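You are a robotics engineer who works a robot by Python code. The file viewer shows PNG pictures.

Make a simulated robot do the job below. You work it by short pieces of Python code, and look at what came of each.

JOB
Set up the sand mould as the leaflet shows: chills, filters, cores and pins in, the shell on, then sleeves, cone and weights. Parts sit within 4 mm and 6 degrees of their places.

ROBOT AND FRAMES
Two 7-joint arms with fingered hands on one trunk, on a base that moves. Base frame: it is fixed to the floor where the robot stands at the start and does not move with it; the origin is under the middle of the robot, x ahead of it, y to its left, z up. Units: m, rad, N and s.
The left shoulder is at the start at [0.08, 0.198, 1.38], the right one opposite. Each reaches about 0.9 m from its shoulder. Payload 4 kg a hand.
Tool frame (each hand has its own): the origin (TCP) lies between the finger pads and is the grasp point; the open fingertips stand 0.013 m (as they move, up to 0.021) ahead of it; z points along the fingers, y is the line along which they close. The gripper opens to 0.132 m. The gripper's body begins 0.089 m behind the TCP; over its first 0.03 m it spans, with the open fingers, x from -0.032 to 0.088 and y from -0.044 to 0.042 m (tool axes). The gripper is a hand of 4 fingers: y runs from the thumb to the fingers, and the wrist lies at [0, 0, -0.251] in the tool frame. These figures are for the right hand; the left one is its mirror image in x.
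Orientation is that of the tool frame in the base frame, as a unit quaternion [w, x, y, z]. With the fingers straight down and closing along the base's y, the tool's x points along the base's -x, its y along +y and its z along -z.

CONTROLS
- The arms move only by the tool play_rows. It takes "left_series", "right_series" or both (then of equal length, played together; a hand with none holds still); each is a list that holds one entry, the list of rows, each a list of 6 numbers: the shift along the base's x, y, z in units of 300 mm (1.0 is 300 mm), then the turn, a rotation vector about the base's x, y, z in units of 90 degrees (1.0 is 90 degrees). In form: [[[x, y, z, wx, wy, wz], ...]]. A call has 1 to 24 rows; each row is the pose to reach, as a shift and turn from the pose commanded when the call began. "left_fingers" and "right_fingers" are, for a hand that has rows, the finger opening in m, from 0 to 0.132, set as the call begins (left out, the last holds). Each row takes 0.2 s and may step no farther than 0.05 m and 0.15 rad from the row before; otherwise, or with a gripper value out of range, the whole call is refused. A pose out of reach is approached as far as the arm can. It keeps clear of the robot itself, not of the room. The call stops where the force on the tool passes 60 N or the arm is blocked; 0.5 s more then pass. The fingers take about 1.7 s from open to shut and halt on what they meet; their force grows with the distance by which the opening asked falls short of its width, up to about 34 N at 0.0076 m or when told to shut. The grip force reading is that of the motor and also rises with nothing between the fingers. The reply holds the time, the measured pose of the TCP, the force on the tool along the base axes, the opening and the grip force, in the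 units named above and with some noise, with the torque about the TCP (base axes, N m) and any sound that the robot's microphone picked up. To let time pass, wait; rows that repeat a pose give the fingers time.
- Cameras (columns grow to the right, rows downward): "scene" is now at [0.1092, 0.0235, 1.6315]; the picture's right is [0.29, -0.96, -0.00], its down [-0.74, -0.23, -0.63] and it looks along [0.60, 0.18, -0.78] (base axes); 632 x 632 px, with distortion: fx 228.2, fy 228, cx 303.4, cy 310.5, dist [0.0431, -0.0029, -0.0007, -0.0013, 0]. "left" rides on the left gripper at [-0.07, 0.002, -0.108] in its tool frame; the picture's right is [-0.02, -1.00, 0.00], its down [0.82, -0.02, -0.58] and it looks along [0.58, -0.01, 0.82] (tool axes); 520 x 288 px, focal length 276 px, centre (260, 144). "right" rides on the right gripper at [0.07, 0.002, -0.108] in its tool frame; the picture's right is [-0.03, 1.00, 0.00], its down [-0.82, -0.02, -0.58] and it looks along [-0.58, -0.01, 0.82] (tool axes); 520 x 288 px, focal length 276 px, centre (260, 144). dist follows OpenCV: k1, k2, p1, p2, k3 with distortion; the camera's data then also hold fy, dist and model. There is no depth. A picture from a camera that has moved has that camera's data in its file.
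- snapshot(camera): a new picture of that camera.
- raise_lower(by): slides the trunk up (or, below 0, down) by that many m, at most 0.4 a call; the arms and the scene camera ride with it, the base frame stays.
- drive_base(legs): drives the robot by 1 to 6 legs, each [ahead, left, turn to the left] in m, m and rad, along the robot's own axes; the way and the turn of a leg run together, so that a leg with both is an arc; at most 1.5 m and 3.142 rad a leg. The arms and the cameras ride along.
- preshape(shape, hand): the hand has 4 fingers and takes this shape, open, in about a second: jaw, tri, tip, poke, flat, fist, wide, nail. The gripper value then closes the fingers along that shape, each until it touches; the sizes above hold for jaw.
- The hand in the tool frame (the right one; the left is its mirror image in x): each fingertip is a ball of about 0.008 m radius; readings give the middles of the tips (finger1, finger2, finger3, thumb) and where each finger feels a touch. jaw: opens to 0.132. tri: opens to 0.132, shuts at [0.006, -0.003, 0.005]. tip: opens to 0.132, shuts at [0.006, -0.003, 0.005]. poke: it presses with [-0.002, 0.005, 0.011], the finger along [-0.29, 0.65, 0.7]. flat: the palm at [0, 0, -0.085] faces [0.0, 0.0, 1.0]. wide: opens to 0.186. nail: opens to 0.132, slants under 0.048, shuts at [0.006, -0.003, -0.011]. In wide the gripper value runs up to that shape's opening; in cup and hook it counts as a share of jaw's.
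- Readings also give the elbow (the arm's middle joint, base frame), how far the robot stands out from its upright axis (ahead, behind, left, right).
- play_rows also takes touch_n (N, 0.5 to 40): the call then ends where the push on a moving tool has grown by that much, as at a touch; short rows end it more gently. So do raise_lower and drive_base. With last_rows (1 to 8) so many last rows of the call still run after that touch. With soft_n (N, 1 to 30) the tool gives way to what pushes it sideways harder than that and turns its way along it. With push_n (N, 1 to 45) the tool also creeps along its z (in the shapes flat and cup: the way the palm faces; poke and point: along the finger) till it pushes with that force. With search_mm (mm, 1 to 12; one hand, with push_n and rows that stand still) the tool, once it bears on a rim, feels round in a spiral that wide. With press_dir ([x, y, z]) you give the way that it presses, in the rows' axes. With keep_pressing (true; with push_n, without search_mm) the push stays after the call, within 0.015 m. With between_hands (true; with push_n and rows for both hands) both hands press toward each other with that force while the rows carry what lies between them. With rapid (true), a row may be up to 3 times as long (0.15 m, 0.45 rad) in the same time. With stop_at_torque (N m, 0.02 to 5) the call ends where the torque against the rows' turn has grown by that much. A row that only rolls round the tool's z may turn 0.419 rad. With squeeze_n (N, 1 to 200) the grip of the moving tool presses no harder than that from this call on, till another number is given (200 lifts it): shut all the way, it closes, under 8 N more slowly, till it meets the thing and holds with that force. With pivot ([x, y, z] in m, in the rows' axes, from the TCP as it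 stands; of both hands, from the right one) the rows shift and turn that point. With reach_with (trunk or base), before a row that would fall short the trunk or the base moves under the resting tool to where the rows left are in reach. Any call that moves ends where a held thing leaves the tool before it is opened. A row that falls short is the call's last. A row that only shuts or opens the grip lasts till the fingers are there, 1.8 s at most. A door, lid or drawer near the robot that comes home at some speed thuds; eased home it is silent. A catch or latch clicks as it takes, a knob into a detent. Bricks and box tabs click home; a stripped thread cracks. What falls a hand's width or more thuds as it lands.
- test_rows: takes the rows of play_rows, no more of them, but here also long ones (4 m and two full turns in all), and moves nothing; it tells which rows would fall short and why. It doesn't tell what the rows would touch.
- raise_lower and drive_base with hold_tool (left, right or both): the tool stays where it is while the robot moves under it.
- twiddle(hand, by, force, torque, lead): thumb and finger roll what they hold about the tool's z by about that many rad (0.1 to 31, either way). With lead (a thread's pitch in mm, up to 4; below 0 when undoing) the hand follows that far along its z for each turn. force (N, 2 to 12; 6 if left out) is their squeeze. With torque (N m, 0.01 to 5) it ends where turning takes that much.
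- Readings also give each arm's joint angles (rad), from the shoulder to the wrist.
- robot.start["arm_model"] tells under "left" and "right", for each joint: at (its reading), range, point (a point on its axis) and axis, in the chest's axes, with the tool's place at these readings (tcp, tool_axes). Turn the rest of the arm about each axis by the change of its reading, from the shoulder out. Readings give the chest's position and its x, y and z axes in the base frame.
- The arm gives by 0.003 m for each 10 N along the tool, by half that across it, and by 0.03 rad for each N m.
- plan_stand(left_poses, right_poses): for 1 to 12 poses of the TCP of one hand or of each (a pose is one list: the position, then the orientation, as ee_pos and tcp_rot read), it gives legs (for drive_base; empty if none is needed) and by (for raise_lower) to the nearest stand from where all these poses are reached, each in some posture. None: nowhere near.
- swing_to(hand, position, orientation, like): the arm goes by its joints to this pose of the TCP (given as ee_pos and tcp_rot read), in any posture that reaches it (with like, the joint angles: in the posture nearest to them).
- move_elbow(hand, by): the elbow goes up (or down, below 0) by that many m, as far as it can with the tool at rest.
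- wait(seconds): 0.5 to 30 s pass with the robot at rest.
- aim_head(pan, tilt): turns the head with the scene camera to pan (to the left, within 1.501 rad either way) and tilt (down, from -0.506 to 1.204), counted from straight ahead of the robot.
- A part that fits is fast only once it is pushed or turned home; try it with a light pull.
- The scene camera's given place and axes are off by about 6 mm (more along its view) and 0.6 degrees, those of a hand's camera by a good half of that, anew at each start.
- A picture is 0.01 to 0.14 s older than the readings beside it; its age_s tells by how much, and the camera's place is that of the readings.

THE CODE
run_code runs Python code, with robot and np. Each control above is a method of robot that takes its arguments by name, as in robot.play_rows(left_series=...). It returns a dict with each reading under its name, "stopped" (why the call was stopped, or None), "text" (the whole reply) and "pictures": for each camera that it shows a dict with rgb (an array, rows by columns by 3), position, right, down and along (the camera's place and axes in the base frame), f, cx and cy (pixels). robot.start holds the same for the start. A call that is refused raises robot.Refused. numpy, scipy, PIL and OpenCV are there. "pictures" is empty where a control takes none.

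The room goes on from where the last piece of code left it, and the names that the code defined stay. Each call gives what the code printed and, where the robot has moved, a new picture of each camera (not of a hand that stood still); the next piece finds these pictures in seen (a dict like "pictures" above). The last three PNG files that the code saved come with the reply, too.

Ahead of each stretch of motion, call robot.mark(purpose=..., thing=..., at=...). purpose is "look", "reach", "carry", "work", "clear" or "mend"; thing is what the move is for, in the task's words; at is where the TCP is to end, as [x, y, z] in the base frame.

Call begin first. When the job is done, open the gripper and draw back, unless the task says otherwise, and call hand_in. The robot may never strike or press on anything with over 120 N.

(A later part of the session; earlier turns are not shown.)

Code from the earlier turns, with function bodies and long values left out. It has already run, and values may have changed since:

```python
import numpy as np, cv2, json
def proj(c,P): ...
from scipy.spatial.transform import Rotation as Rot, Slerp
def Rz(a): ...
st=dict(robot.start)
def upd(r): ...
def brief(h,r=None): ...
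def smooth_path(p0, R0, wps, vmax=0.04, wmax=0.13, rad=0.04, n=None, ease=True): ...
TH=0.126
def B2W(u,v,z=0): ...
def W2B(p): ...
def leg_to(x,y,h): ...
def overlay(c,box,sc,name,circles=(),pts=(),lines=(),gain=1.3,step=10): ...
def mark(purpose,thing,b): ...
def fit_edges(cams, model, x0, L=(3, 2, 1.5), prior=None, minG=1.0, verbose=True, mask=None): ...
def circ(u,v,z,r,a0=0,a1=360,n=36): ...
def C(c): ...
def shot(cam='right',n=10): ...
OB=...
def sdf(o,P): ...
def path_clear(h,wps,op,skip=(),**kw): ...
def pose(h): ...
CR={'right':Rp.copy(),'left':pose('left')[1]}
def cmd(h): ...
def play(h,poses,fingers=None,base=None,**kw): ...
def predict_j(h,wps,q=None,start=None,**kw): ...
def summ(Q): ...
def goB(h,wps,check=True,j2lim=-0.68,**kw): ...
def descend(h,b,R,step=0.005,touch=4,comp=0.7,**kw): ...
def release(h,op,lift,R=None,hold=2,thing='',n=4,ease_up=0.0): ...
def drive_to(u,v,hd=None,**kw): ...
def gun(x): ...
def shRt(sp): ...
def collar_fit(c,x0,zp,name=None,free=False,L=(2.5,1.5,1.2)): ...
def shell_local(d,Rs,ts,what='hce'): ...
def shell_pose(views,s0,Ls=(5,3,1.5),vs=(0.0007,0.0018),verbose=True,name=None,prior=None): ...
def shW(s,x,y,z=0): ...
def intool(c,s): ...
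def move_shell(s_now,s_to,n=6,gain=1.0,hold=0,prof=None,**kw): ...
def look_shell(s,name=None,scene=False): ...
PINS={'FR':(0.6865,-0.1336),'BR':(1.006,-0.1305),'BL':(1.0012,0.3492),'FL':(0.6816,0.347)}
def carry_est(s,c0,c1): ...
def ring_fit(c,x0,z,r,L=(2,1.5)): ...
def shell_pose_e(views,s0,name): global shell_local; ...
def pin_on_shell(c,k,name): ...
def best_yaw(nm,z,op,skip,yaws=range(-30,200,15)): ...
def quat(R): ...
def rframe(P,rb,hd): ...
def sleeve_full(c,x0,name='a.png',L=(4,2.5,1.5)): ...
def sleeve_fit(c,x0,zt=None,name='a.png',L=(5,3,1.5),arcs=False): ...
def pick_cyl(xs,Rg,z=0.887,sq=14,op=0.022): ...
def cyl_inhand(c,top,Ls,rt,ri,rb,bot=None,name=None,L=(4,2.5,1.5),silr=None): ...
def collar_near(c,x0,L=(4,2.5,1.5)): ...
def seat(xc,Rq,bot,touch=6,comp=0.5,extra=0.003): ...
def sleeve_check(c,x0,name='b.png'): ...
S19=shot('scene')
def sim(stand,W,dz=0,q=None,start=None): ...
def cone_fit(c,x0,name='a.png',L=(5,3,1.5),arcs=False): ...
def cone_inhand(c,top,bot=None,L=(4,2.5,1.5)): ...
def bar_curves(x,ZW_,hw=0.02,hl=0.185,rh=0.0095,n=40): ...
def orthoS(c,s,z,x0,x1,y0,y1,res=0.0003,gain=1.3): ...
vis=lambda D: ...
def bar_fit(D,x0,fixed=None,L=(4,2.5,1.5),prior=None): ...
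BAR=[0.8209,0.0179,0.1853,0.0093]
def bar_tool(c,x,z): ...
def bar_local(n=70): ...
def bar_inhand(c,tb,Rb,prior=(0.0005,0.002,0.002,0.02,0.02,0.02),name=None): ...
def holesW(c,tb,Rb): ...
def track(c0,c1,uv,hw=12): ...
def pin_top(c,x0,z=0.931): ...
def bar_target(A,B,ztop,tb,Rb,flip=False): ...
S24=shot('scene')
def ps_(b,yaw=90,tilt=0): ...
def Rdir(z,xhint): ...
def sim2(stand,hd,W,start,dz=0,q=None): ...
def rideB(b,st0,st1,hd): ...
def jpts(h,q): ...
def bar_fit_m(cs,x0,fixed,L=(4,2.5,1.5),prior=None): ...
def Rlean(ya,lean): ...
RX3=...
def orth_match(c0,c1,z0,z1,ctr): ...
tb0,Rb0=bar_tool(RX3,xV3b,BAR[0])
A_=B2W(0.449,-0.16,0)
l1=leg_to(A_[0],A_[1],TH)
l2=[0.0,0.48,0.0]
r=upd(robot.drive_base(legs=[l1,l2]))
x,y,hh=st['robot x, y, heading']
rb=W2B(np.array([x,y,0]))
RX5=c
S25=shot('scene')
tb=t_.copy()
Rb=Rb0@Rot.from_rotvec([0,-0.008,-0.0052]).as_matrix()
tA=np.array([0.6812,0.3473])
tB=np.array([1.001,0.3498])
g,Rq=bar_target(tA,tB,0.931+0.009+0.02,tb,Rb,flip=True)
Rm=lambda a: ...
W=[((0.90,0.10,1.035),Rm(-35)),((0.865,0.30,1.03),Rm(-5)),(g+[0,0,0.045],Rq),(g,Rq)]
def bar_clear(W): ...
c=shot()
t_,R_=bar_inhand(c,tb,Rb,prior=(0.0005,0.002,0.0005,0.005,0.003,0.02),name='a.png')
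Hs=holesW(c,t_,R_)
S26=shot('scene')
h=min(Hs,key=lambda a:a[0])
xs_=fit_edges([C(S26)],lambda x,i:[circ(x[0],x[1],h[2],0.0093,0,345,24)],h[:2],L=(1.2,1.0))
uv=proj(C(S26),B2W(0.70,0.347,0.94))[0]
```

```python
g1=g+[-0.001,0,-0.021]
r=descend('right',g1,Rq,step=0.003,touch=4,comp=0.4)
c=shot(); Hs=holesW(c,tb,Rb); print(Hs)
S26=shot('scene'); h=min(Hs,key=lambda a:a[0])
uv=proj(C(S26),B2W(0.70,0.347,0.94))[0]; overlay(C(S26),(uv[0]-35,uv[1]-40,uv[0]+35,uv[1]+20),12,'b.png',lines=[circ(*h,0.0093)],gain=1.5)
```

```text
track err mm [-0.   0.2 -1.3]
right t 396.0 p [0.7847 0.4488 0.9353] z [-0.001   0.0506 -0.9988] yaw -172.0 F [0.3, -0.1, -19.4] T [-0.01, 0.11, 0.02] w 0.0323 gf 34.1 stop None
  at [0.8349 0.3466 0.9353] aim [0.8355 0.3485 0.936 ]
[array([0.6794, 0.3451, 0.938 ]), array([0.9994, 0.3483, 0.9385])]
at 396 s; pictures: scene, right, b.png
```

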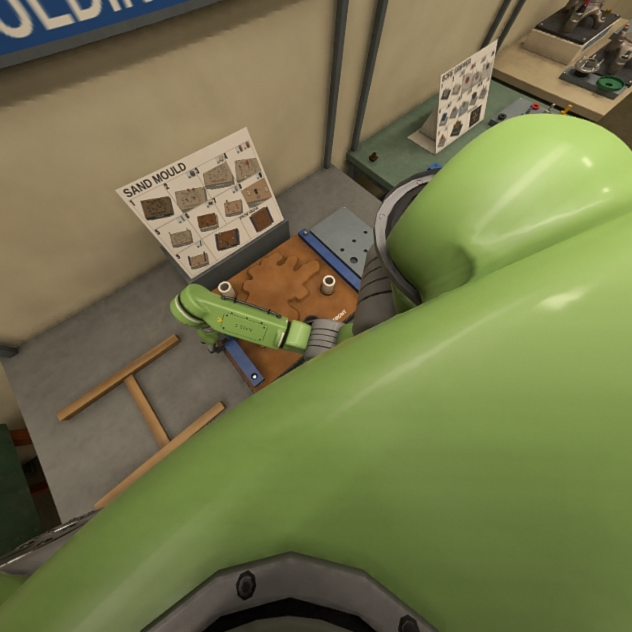

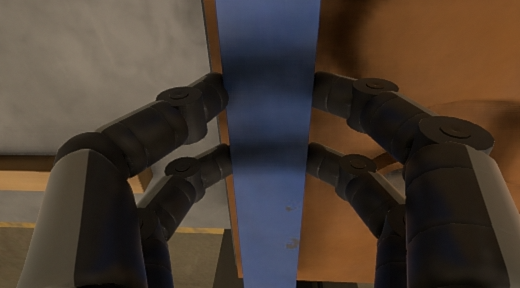

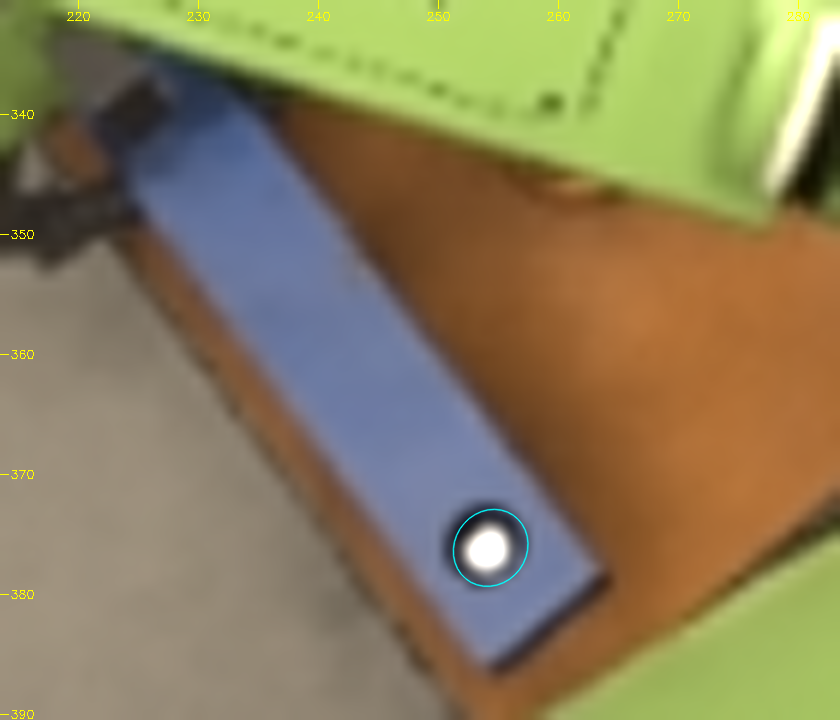

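```python
p0,R0=cmd('right'); zs=[0.931,0.927,0.923,0.919,0.916,0.914,0.9125,0.911,0.9095,0.908]
r=play('right',[(np.array([p0[0],p0[1],z]),R0) for z in zs],base=(p0,R0),touch_n=12); brief('right'); print(r.get('right_touch'))
c=shot(); print(holesW(c,tb,Rb))
```

```text
right t 398.7 p [0.7862 0.4494 0.914 ] z [ 0.0046  0.0507 -0.9987] yaw -171.9 F [0.4, 1.2, -16.6] T [-0.06, -0.05, 0.06] w 0.0323 gf 33.5 stop stopped in row 10 (right hand): the force on the tool changed by as much as was asked; the commanded pose now lies on the row's line, as far along as the tool got
[[0.0179, 0.0182, 0.0037], [-0.0176, 0.0181, 0.0038], [-0.0183, -0.019, 0.0037], [0.0185, -0.0176, 0.004]]
[array([0.681 , 0.3453, 0.9158]), array([1.001 , 0.3491, 0.9181])]
at 399 s; pictures: scene, right
```

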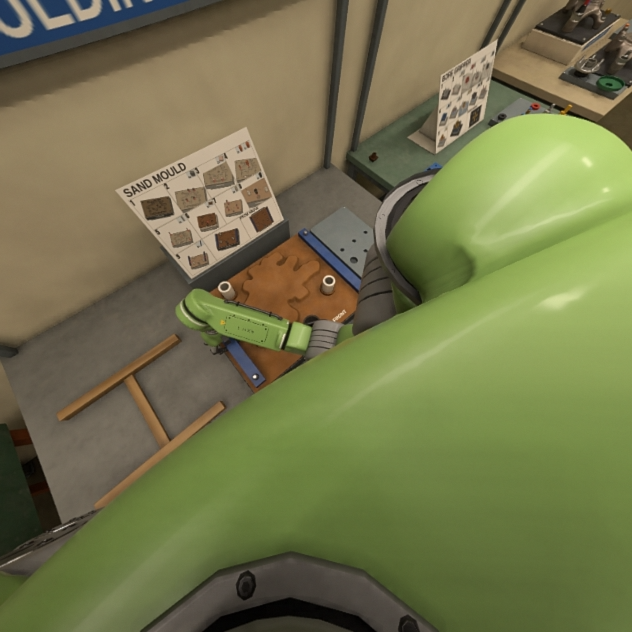

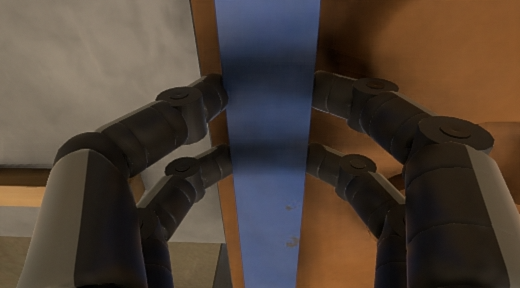

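```python
print(W2B(cmd('right')[0]))
r=release('right',0.042,(0.01,0.015,0.08),thing='second weight',hold=2,ease_up=-0.001,n=5)
c=shot(); RX7=c; S27=shot('scene')
x,mk=bar_fit([C(c)],[0.841,0.348,0.01,0.9148]+BAR[1:],L=(3,2,1.5),prior=[1,1,1,1,0.00005,0.0001,0.0001]); print('bar',x); overlay(C(c),(0,0,520,288),2,'a.png',lines=mk(x,0),gain=1.3,step=0)
print(r['text'][-250:])
```

```text
[0.8354 0.3485 0.9133]
right t 400.6 p [0.7928 0.4647 0.9946] z [ 0.0043  0.0532 -0.9986] yaw -172.1 F [-1.0, 1.0, -0.5] T [0.01, 0.01, 0.0] w 0.0422 gf 0.0 stop None
  n 122 med|res| 0.16 out 10
bar [0.8399 0.3466 0.0118 0.916  0.0179 0.1853 0.0093]
3737, 0.126]
stands out: [0.489, 0.275, 0.681, 0.31]
chest position: [0.4081, 0.3757, 1.4256]
chest axes: [[0.9921, 0.1252, -0.001], [-0.1252, 0.9921, -0.0013], [0.0009, 0.0014, 1.0]]
head pan, tilt: [-0.7, 1.19]
stops so far: 2, the hardest at 105 N
at 401 s; pictures: scene, right, a.png
```

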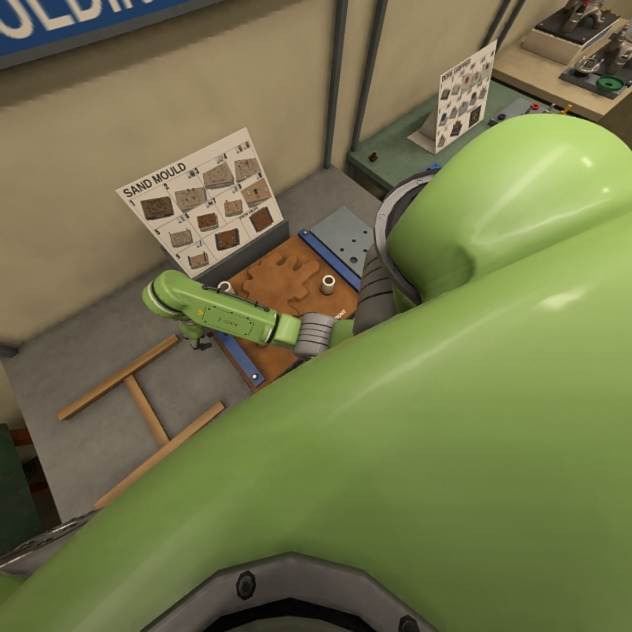

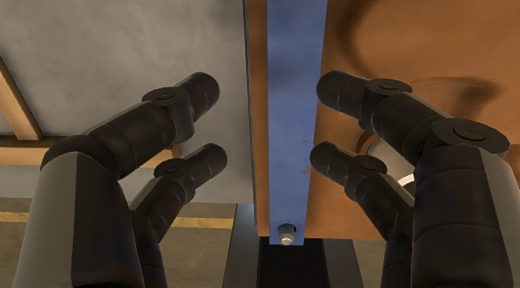

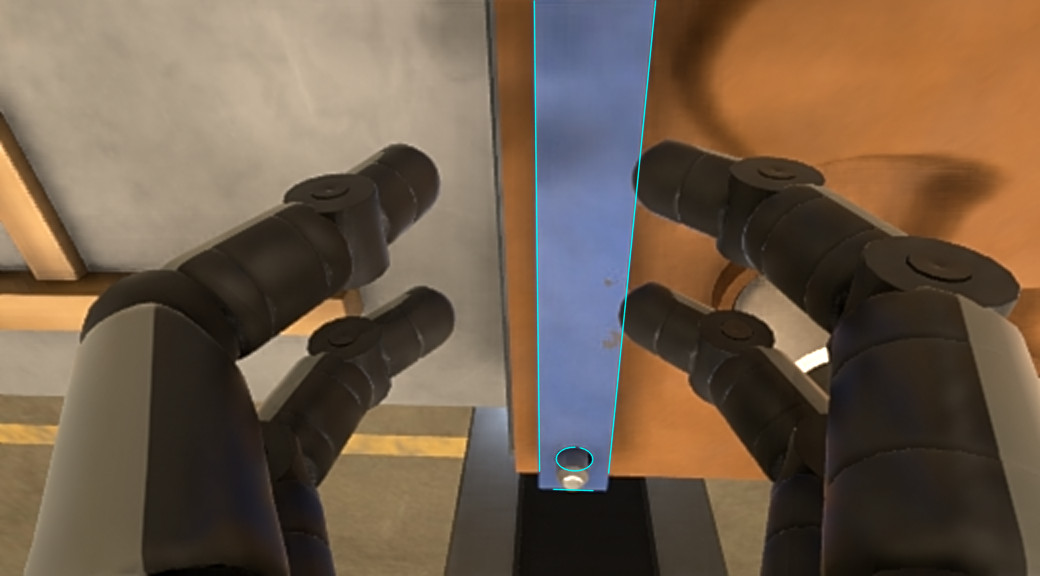

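```python
from PIL import Image
for cam in ('scene','right'):
    r=robot.snapshot(camera=cam)
    im=r['pictures'][cam]['rgb']
    Image.fromarray(np.asarray(im).astype(np.uint8)).resize((im.shape[1]*2,im.shape[0]*2),Image.LANCZOS).save(f'/tmp/now_{cam}.png')
brief('right'); brief('left')
print(W2B(pose('right')[0]), W2B(pose('left')[0]))
```

```text
right t 400.6 p [0.7928 0.4647 0.9946] z [ 0.0043  0.0532 -0.9986] yaw -172.1 F [-1.0, 1.0, -0.5] T [0.01, 0.01, 0.0] w 0.0422 gf 0.0 stop None
left t 400.6 p [0.5778 1.0382 1.1679] z [ 0.0805  0.3297 -0.9406] yaw -102.9 F [0.5, -0.6, 0.1] T [-0.01, 0.01, 0.01] w 0.059 gf 0.0 stop None
[0.845  0.3614 0.9946] [0.7037 0.9574 1.1679]
at 401 s; pictures: now_scene.png, now_right.png
```

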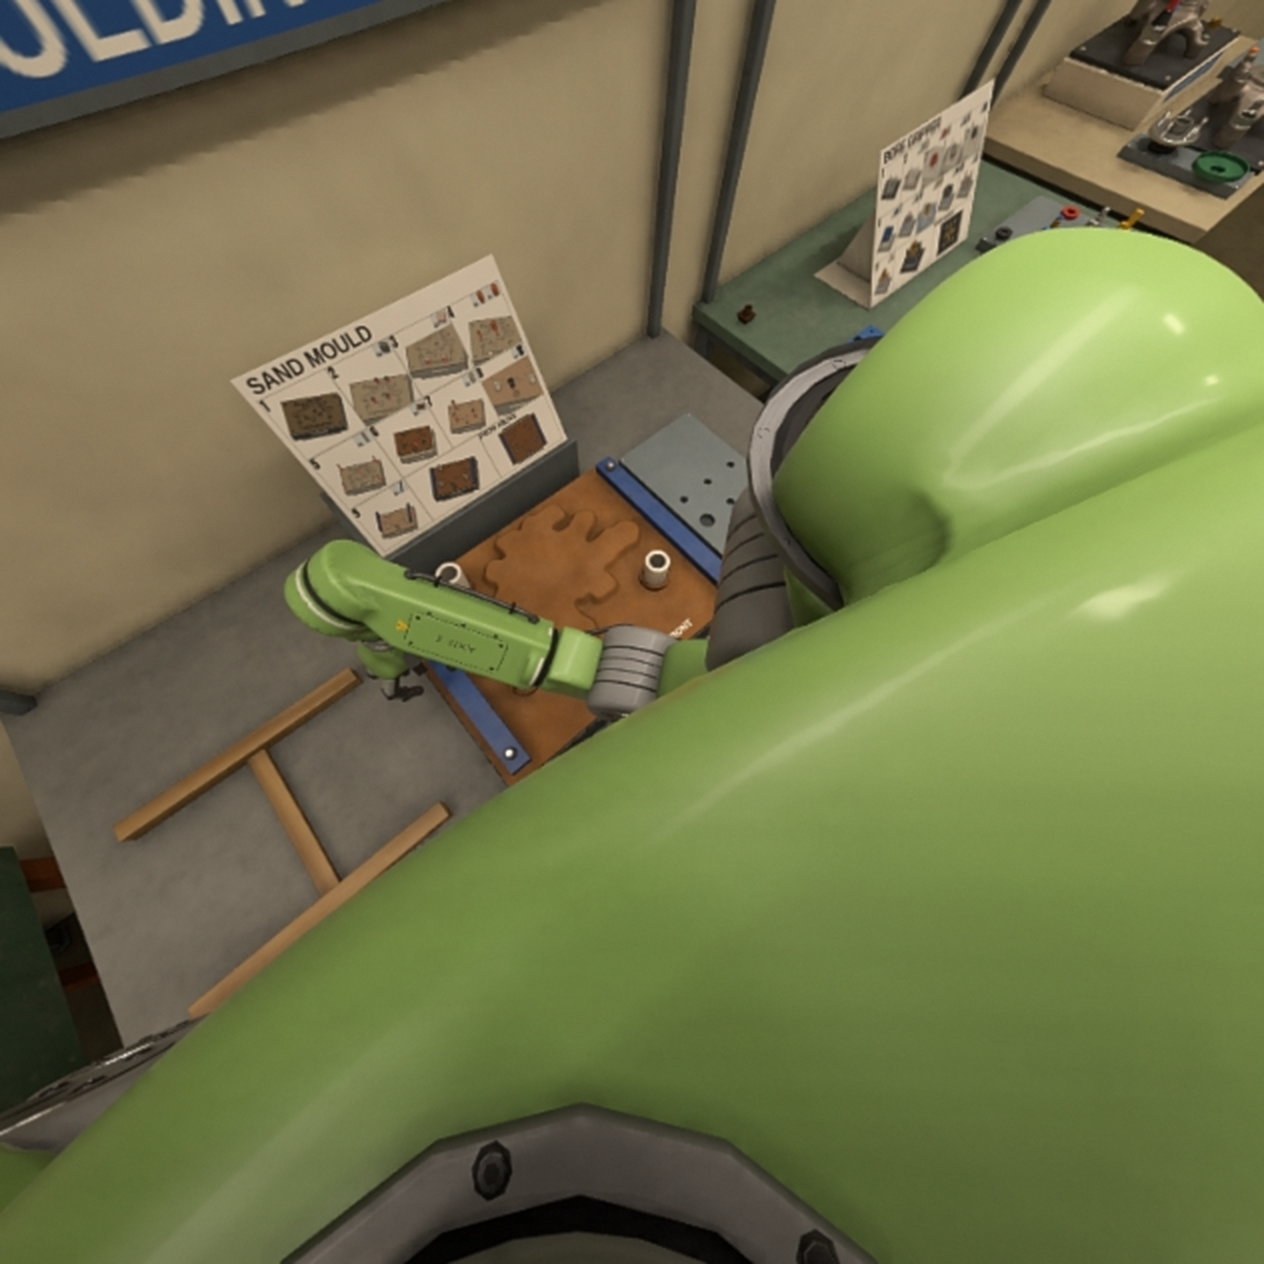

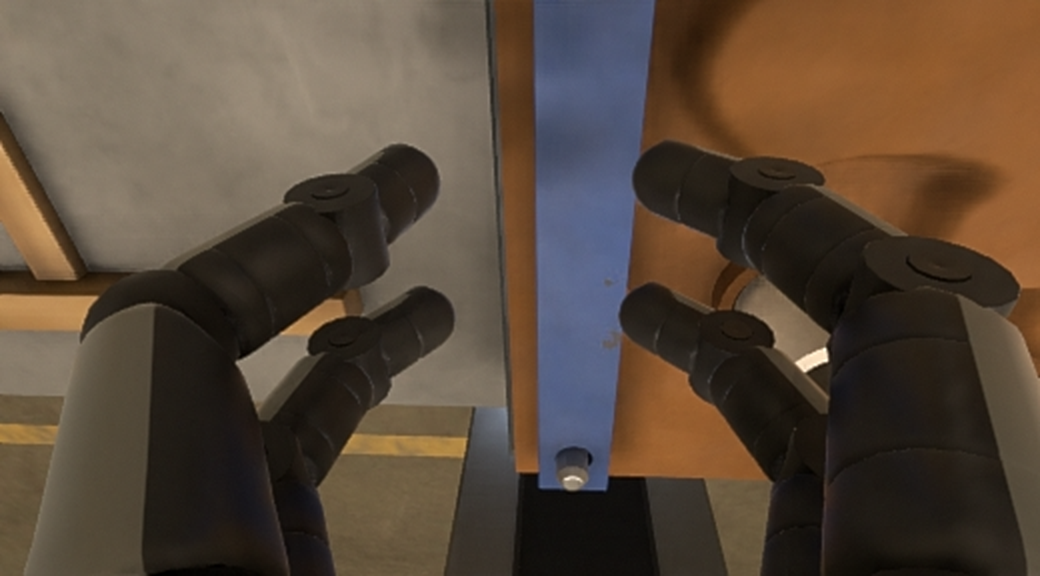

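```python
mark('clear','left weight',(0.825,0.362,1.05))
r=goB('right',[((0.825,0.362,1.05),Rq)],fingers=0.10,vmax=0.02)
print(r['stopped'])
```

```text
pred j2min -0.45 j3 1.12..1.34 j4min 1.13 |j5|max 2.22 |j6|max 2.65 j7 -2.02..-1.90 end [-0.65 -0.45  1.34  1.13  2.08  2.65 -2.02]
right t 402.0 p [0.7715 0.462  1.0507] z [-0.0012  0.0579 -0.9983] yaw -172.0 F [0.2, -0.1, 0.6] T [-0.01, 0.01, 0.01] w 0.0959 gf 0.1 stop None
  bench [0.8234 0.3614 1.0507] aim [0.825 0.362 1.05 ] q [-0.654, -0.463, 1.353, 1.131, 2.112, 2.618, -1.988]
None
at 402 s; pictures: scene, right
```

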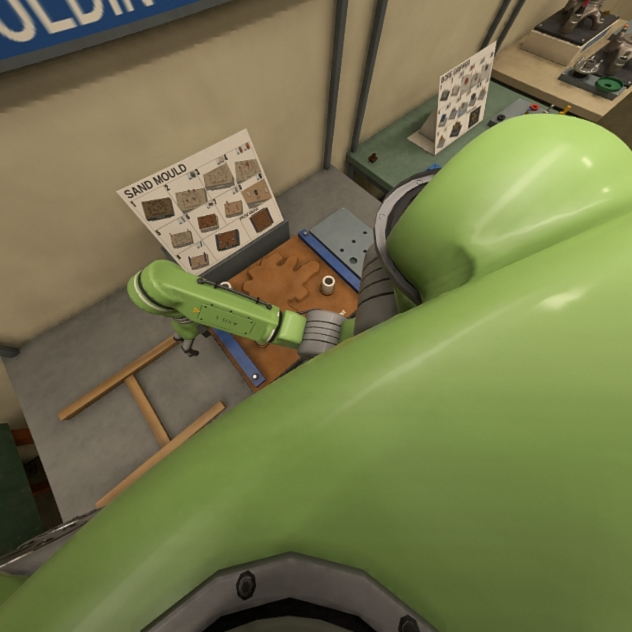

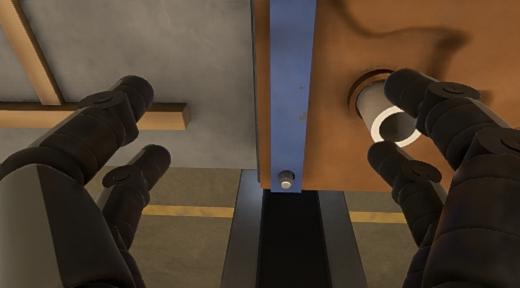

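```python
mark('clear','left weight',(0.545,0.362,1.05))
r=drive_to(0.17,0.319)
brief('right'); brief('left')
print(W2B(pose('right')[0]), W2B(pose('left')[0]))
print(r['text'][-400:])
```

```text
robot bench [0.1677 0.3179] heading 0.125 stop None
right t 404.5 p [0.4903 0.426  1.0507] z [-0.0013  0.0591 -0.9982] yaw -171.9 F [0.5, 0.7, -0.8] T [-0.03, 0.0, -0.03] w 0.0959 gf 0.0 stop None
left t 404.5 p [0.294  1.0025 1.1673] z [ 0.08    0.3313 -0.9401] yaw -102.8 F [-0.6, 0.4, 0.0] T [-0.01, -0.02, 0.0] w 0.059 gf 0.1 stop None
[0.5399 0.361  1.0507] [0.4176 0.9576 1.1673]
1.354, 1.131, 2.11, 2.618, -1.988]
right_elbow: [0.2864, 0.2042, 1.199]
trunk travel left (down, up): [-0.838, 0.002]
robot x, y, heading: [0.1264, 0.3365, 0.125]
stands out: [0.466, 0.275, 0.682, 0.324]
chest position: [0.1245, 0.3392, 1.429]
chest axes: [[0.992, 0.1264, 0.0011], [-0.1264, 0.992, -0.0013], [-0.0012, 0.0011, 1.0]]
head pan, tilt: [-0.7, 1.192]
stops so far: 2, the hardest at 105 N
at 405 s; pictures: scene, right, left
```

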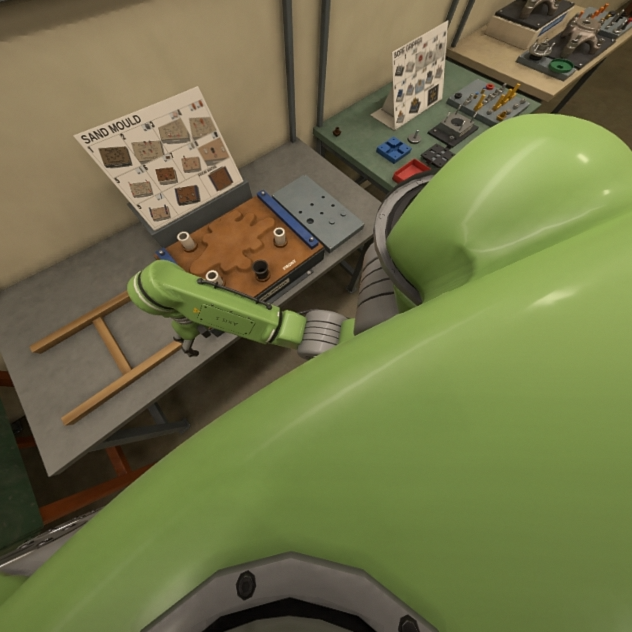

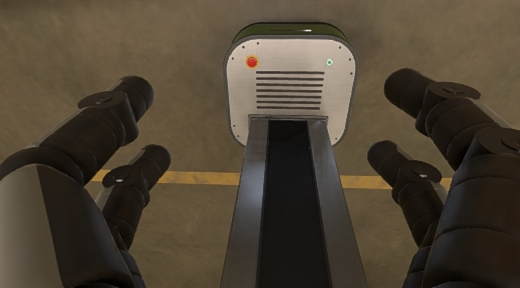

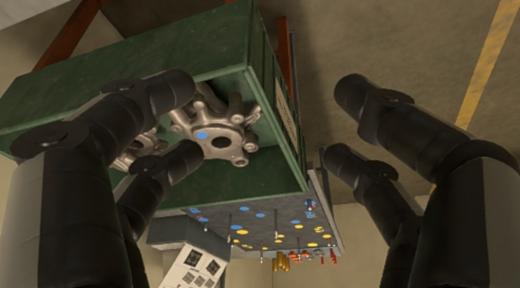

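```python
c=shot('scene',16)
im=np.clip(np.asarray(c['rgb']),0,255).astype(np.uint8)
Image.fromarray(im[165:345,140:380]).resize((1440,1080),Image.LANCZOS).save('/tmp/final_mould.png')
Image.fromarray(im[230:290,145:225]).resize((1120,840),Image.BICUBIC).save('/tmp/final_BL.png')
Image.fromarray(im[80:240,65:255]).resize((1330,1120),Image.LANCZOS).save('/tmp/final_leaf.png')
print(PINS)
```

```text
{'FR': (0.6865, -0.1336), 'BR': (1.006, -0.1305), 'BL': (1.0012, 0.3492), 'FL': (0.6816, 0.347)}
at 405 s; pictures: final_mould.png, final_BL.png, final_leaf.png
```

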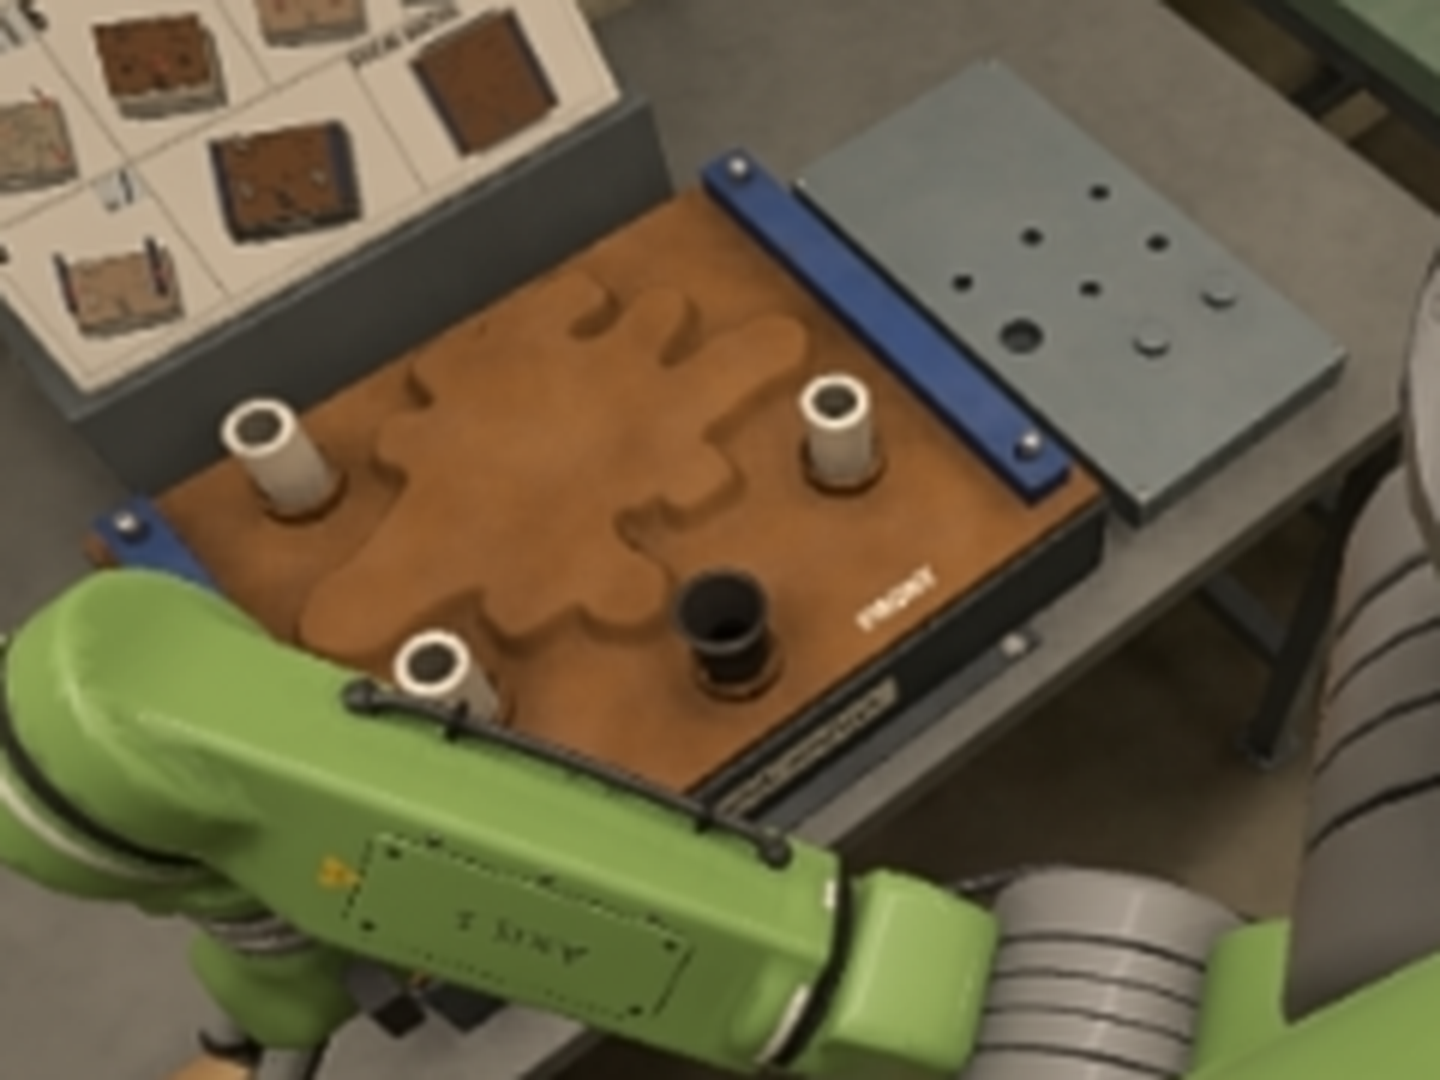

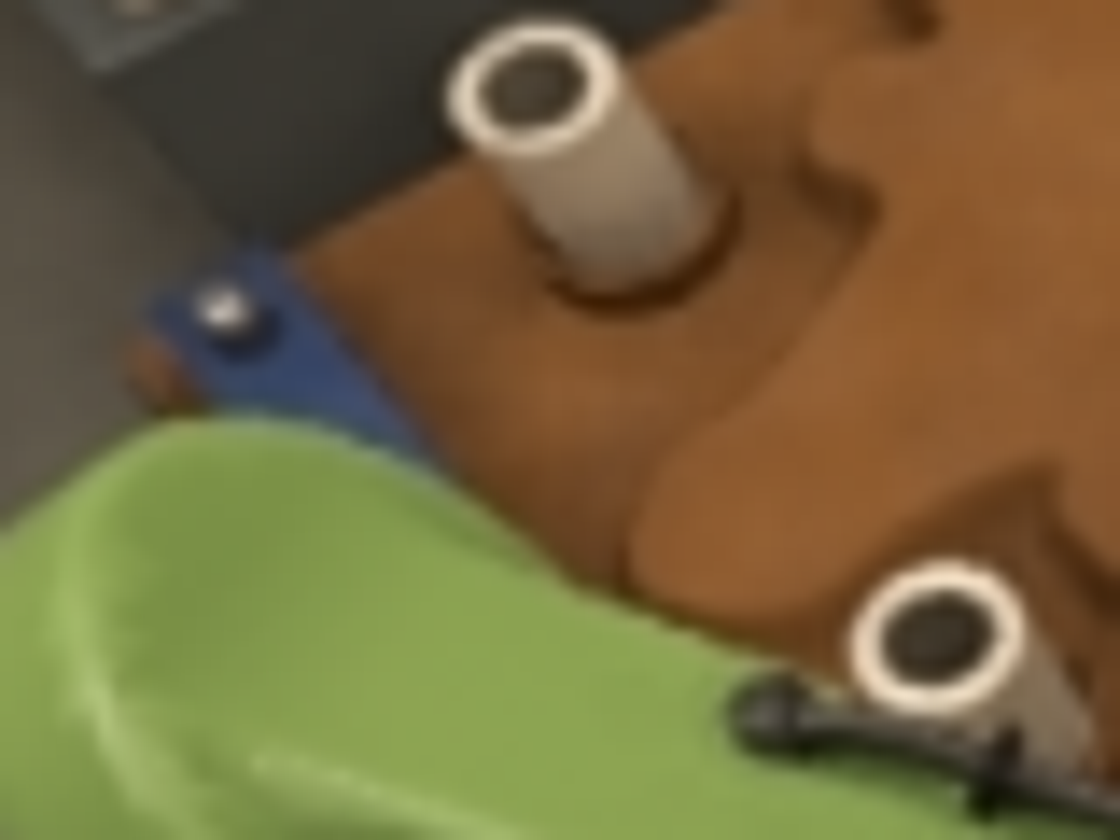

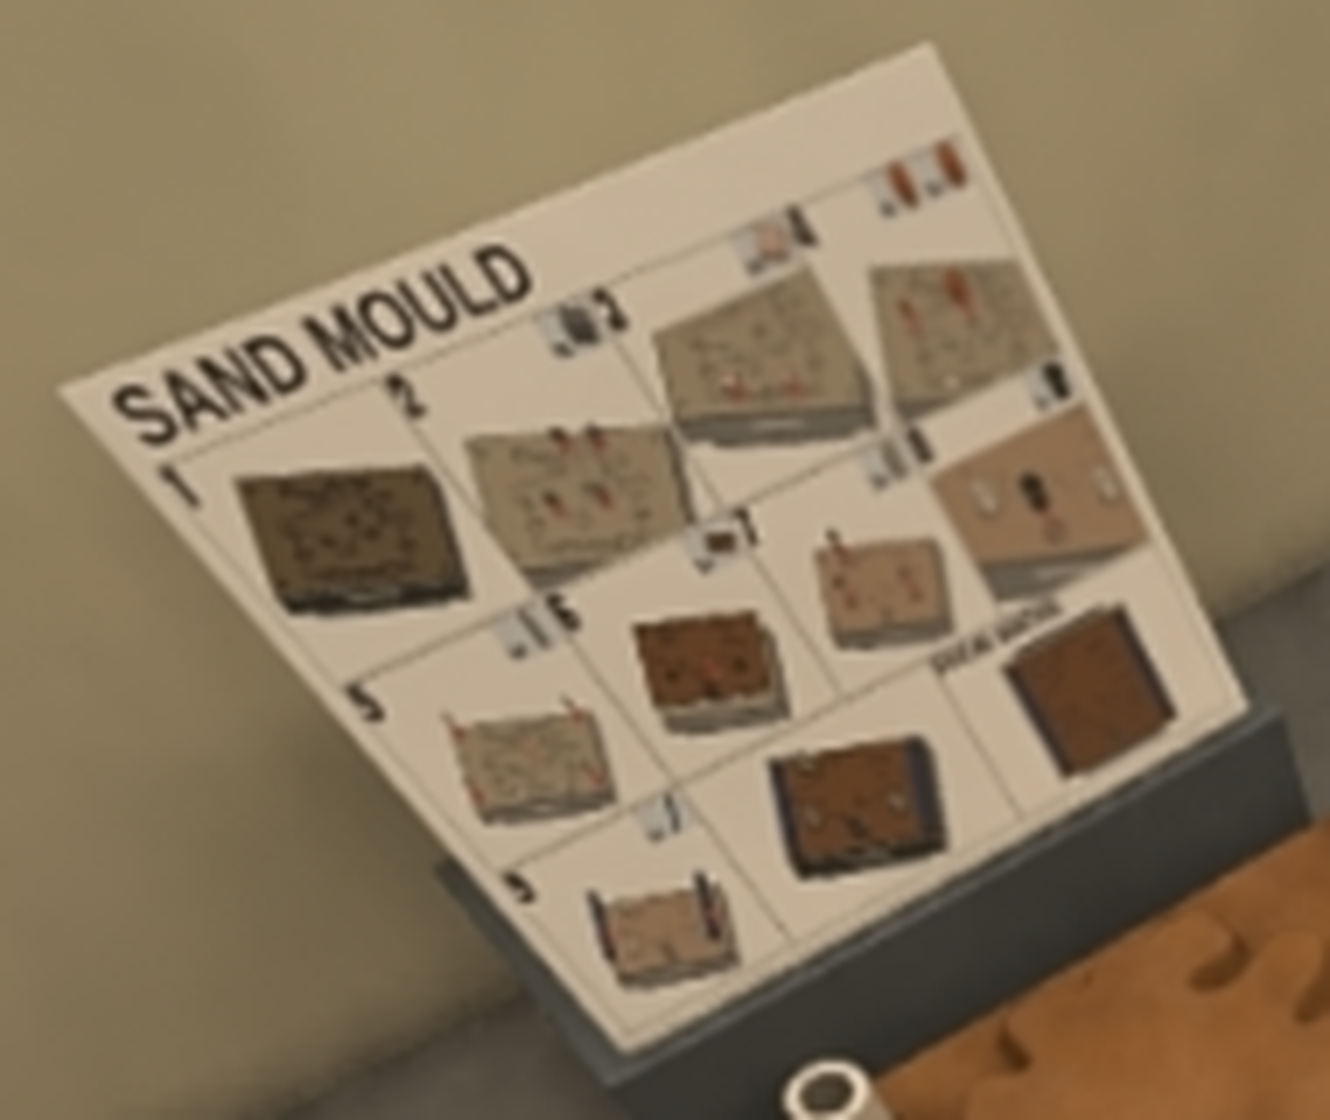

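Request:
hand_in()

```text
Handed in.
```

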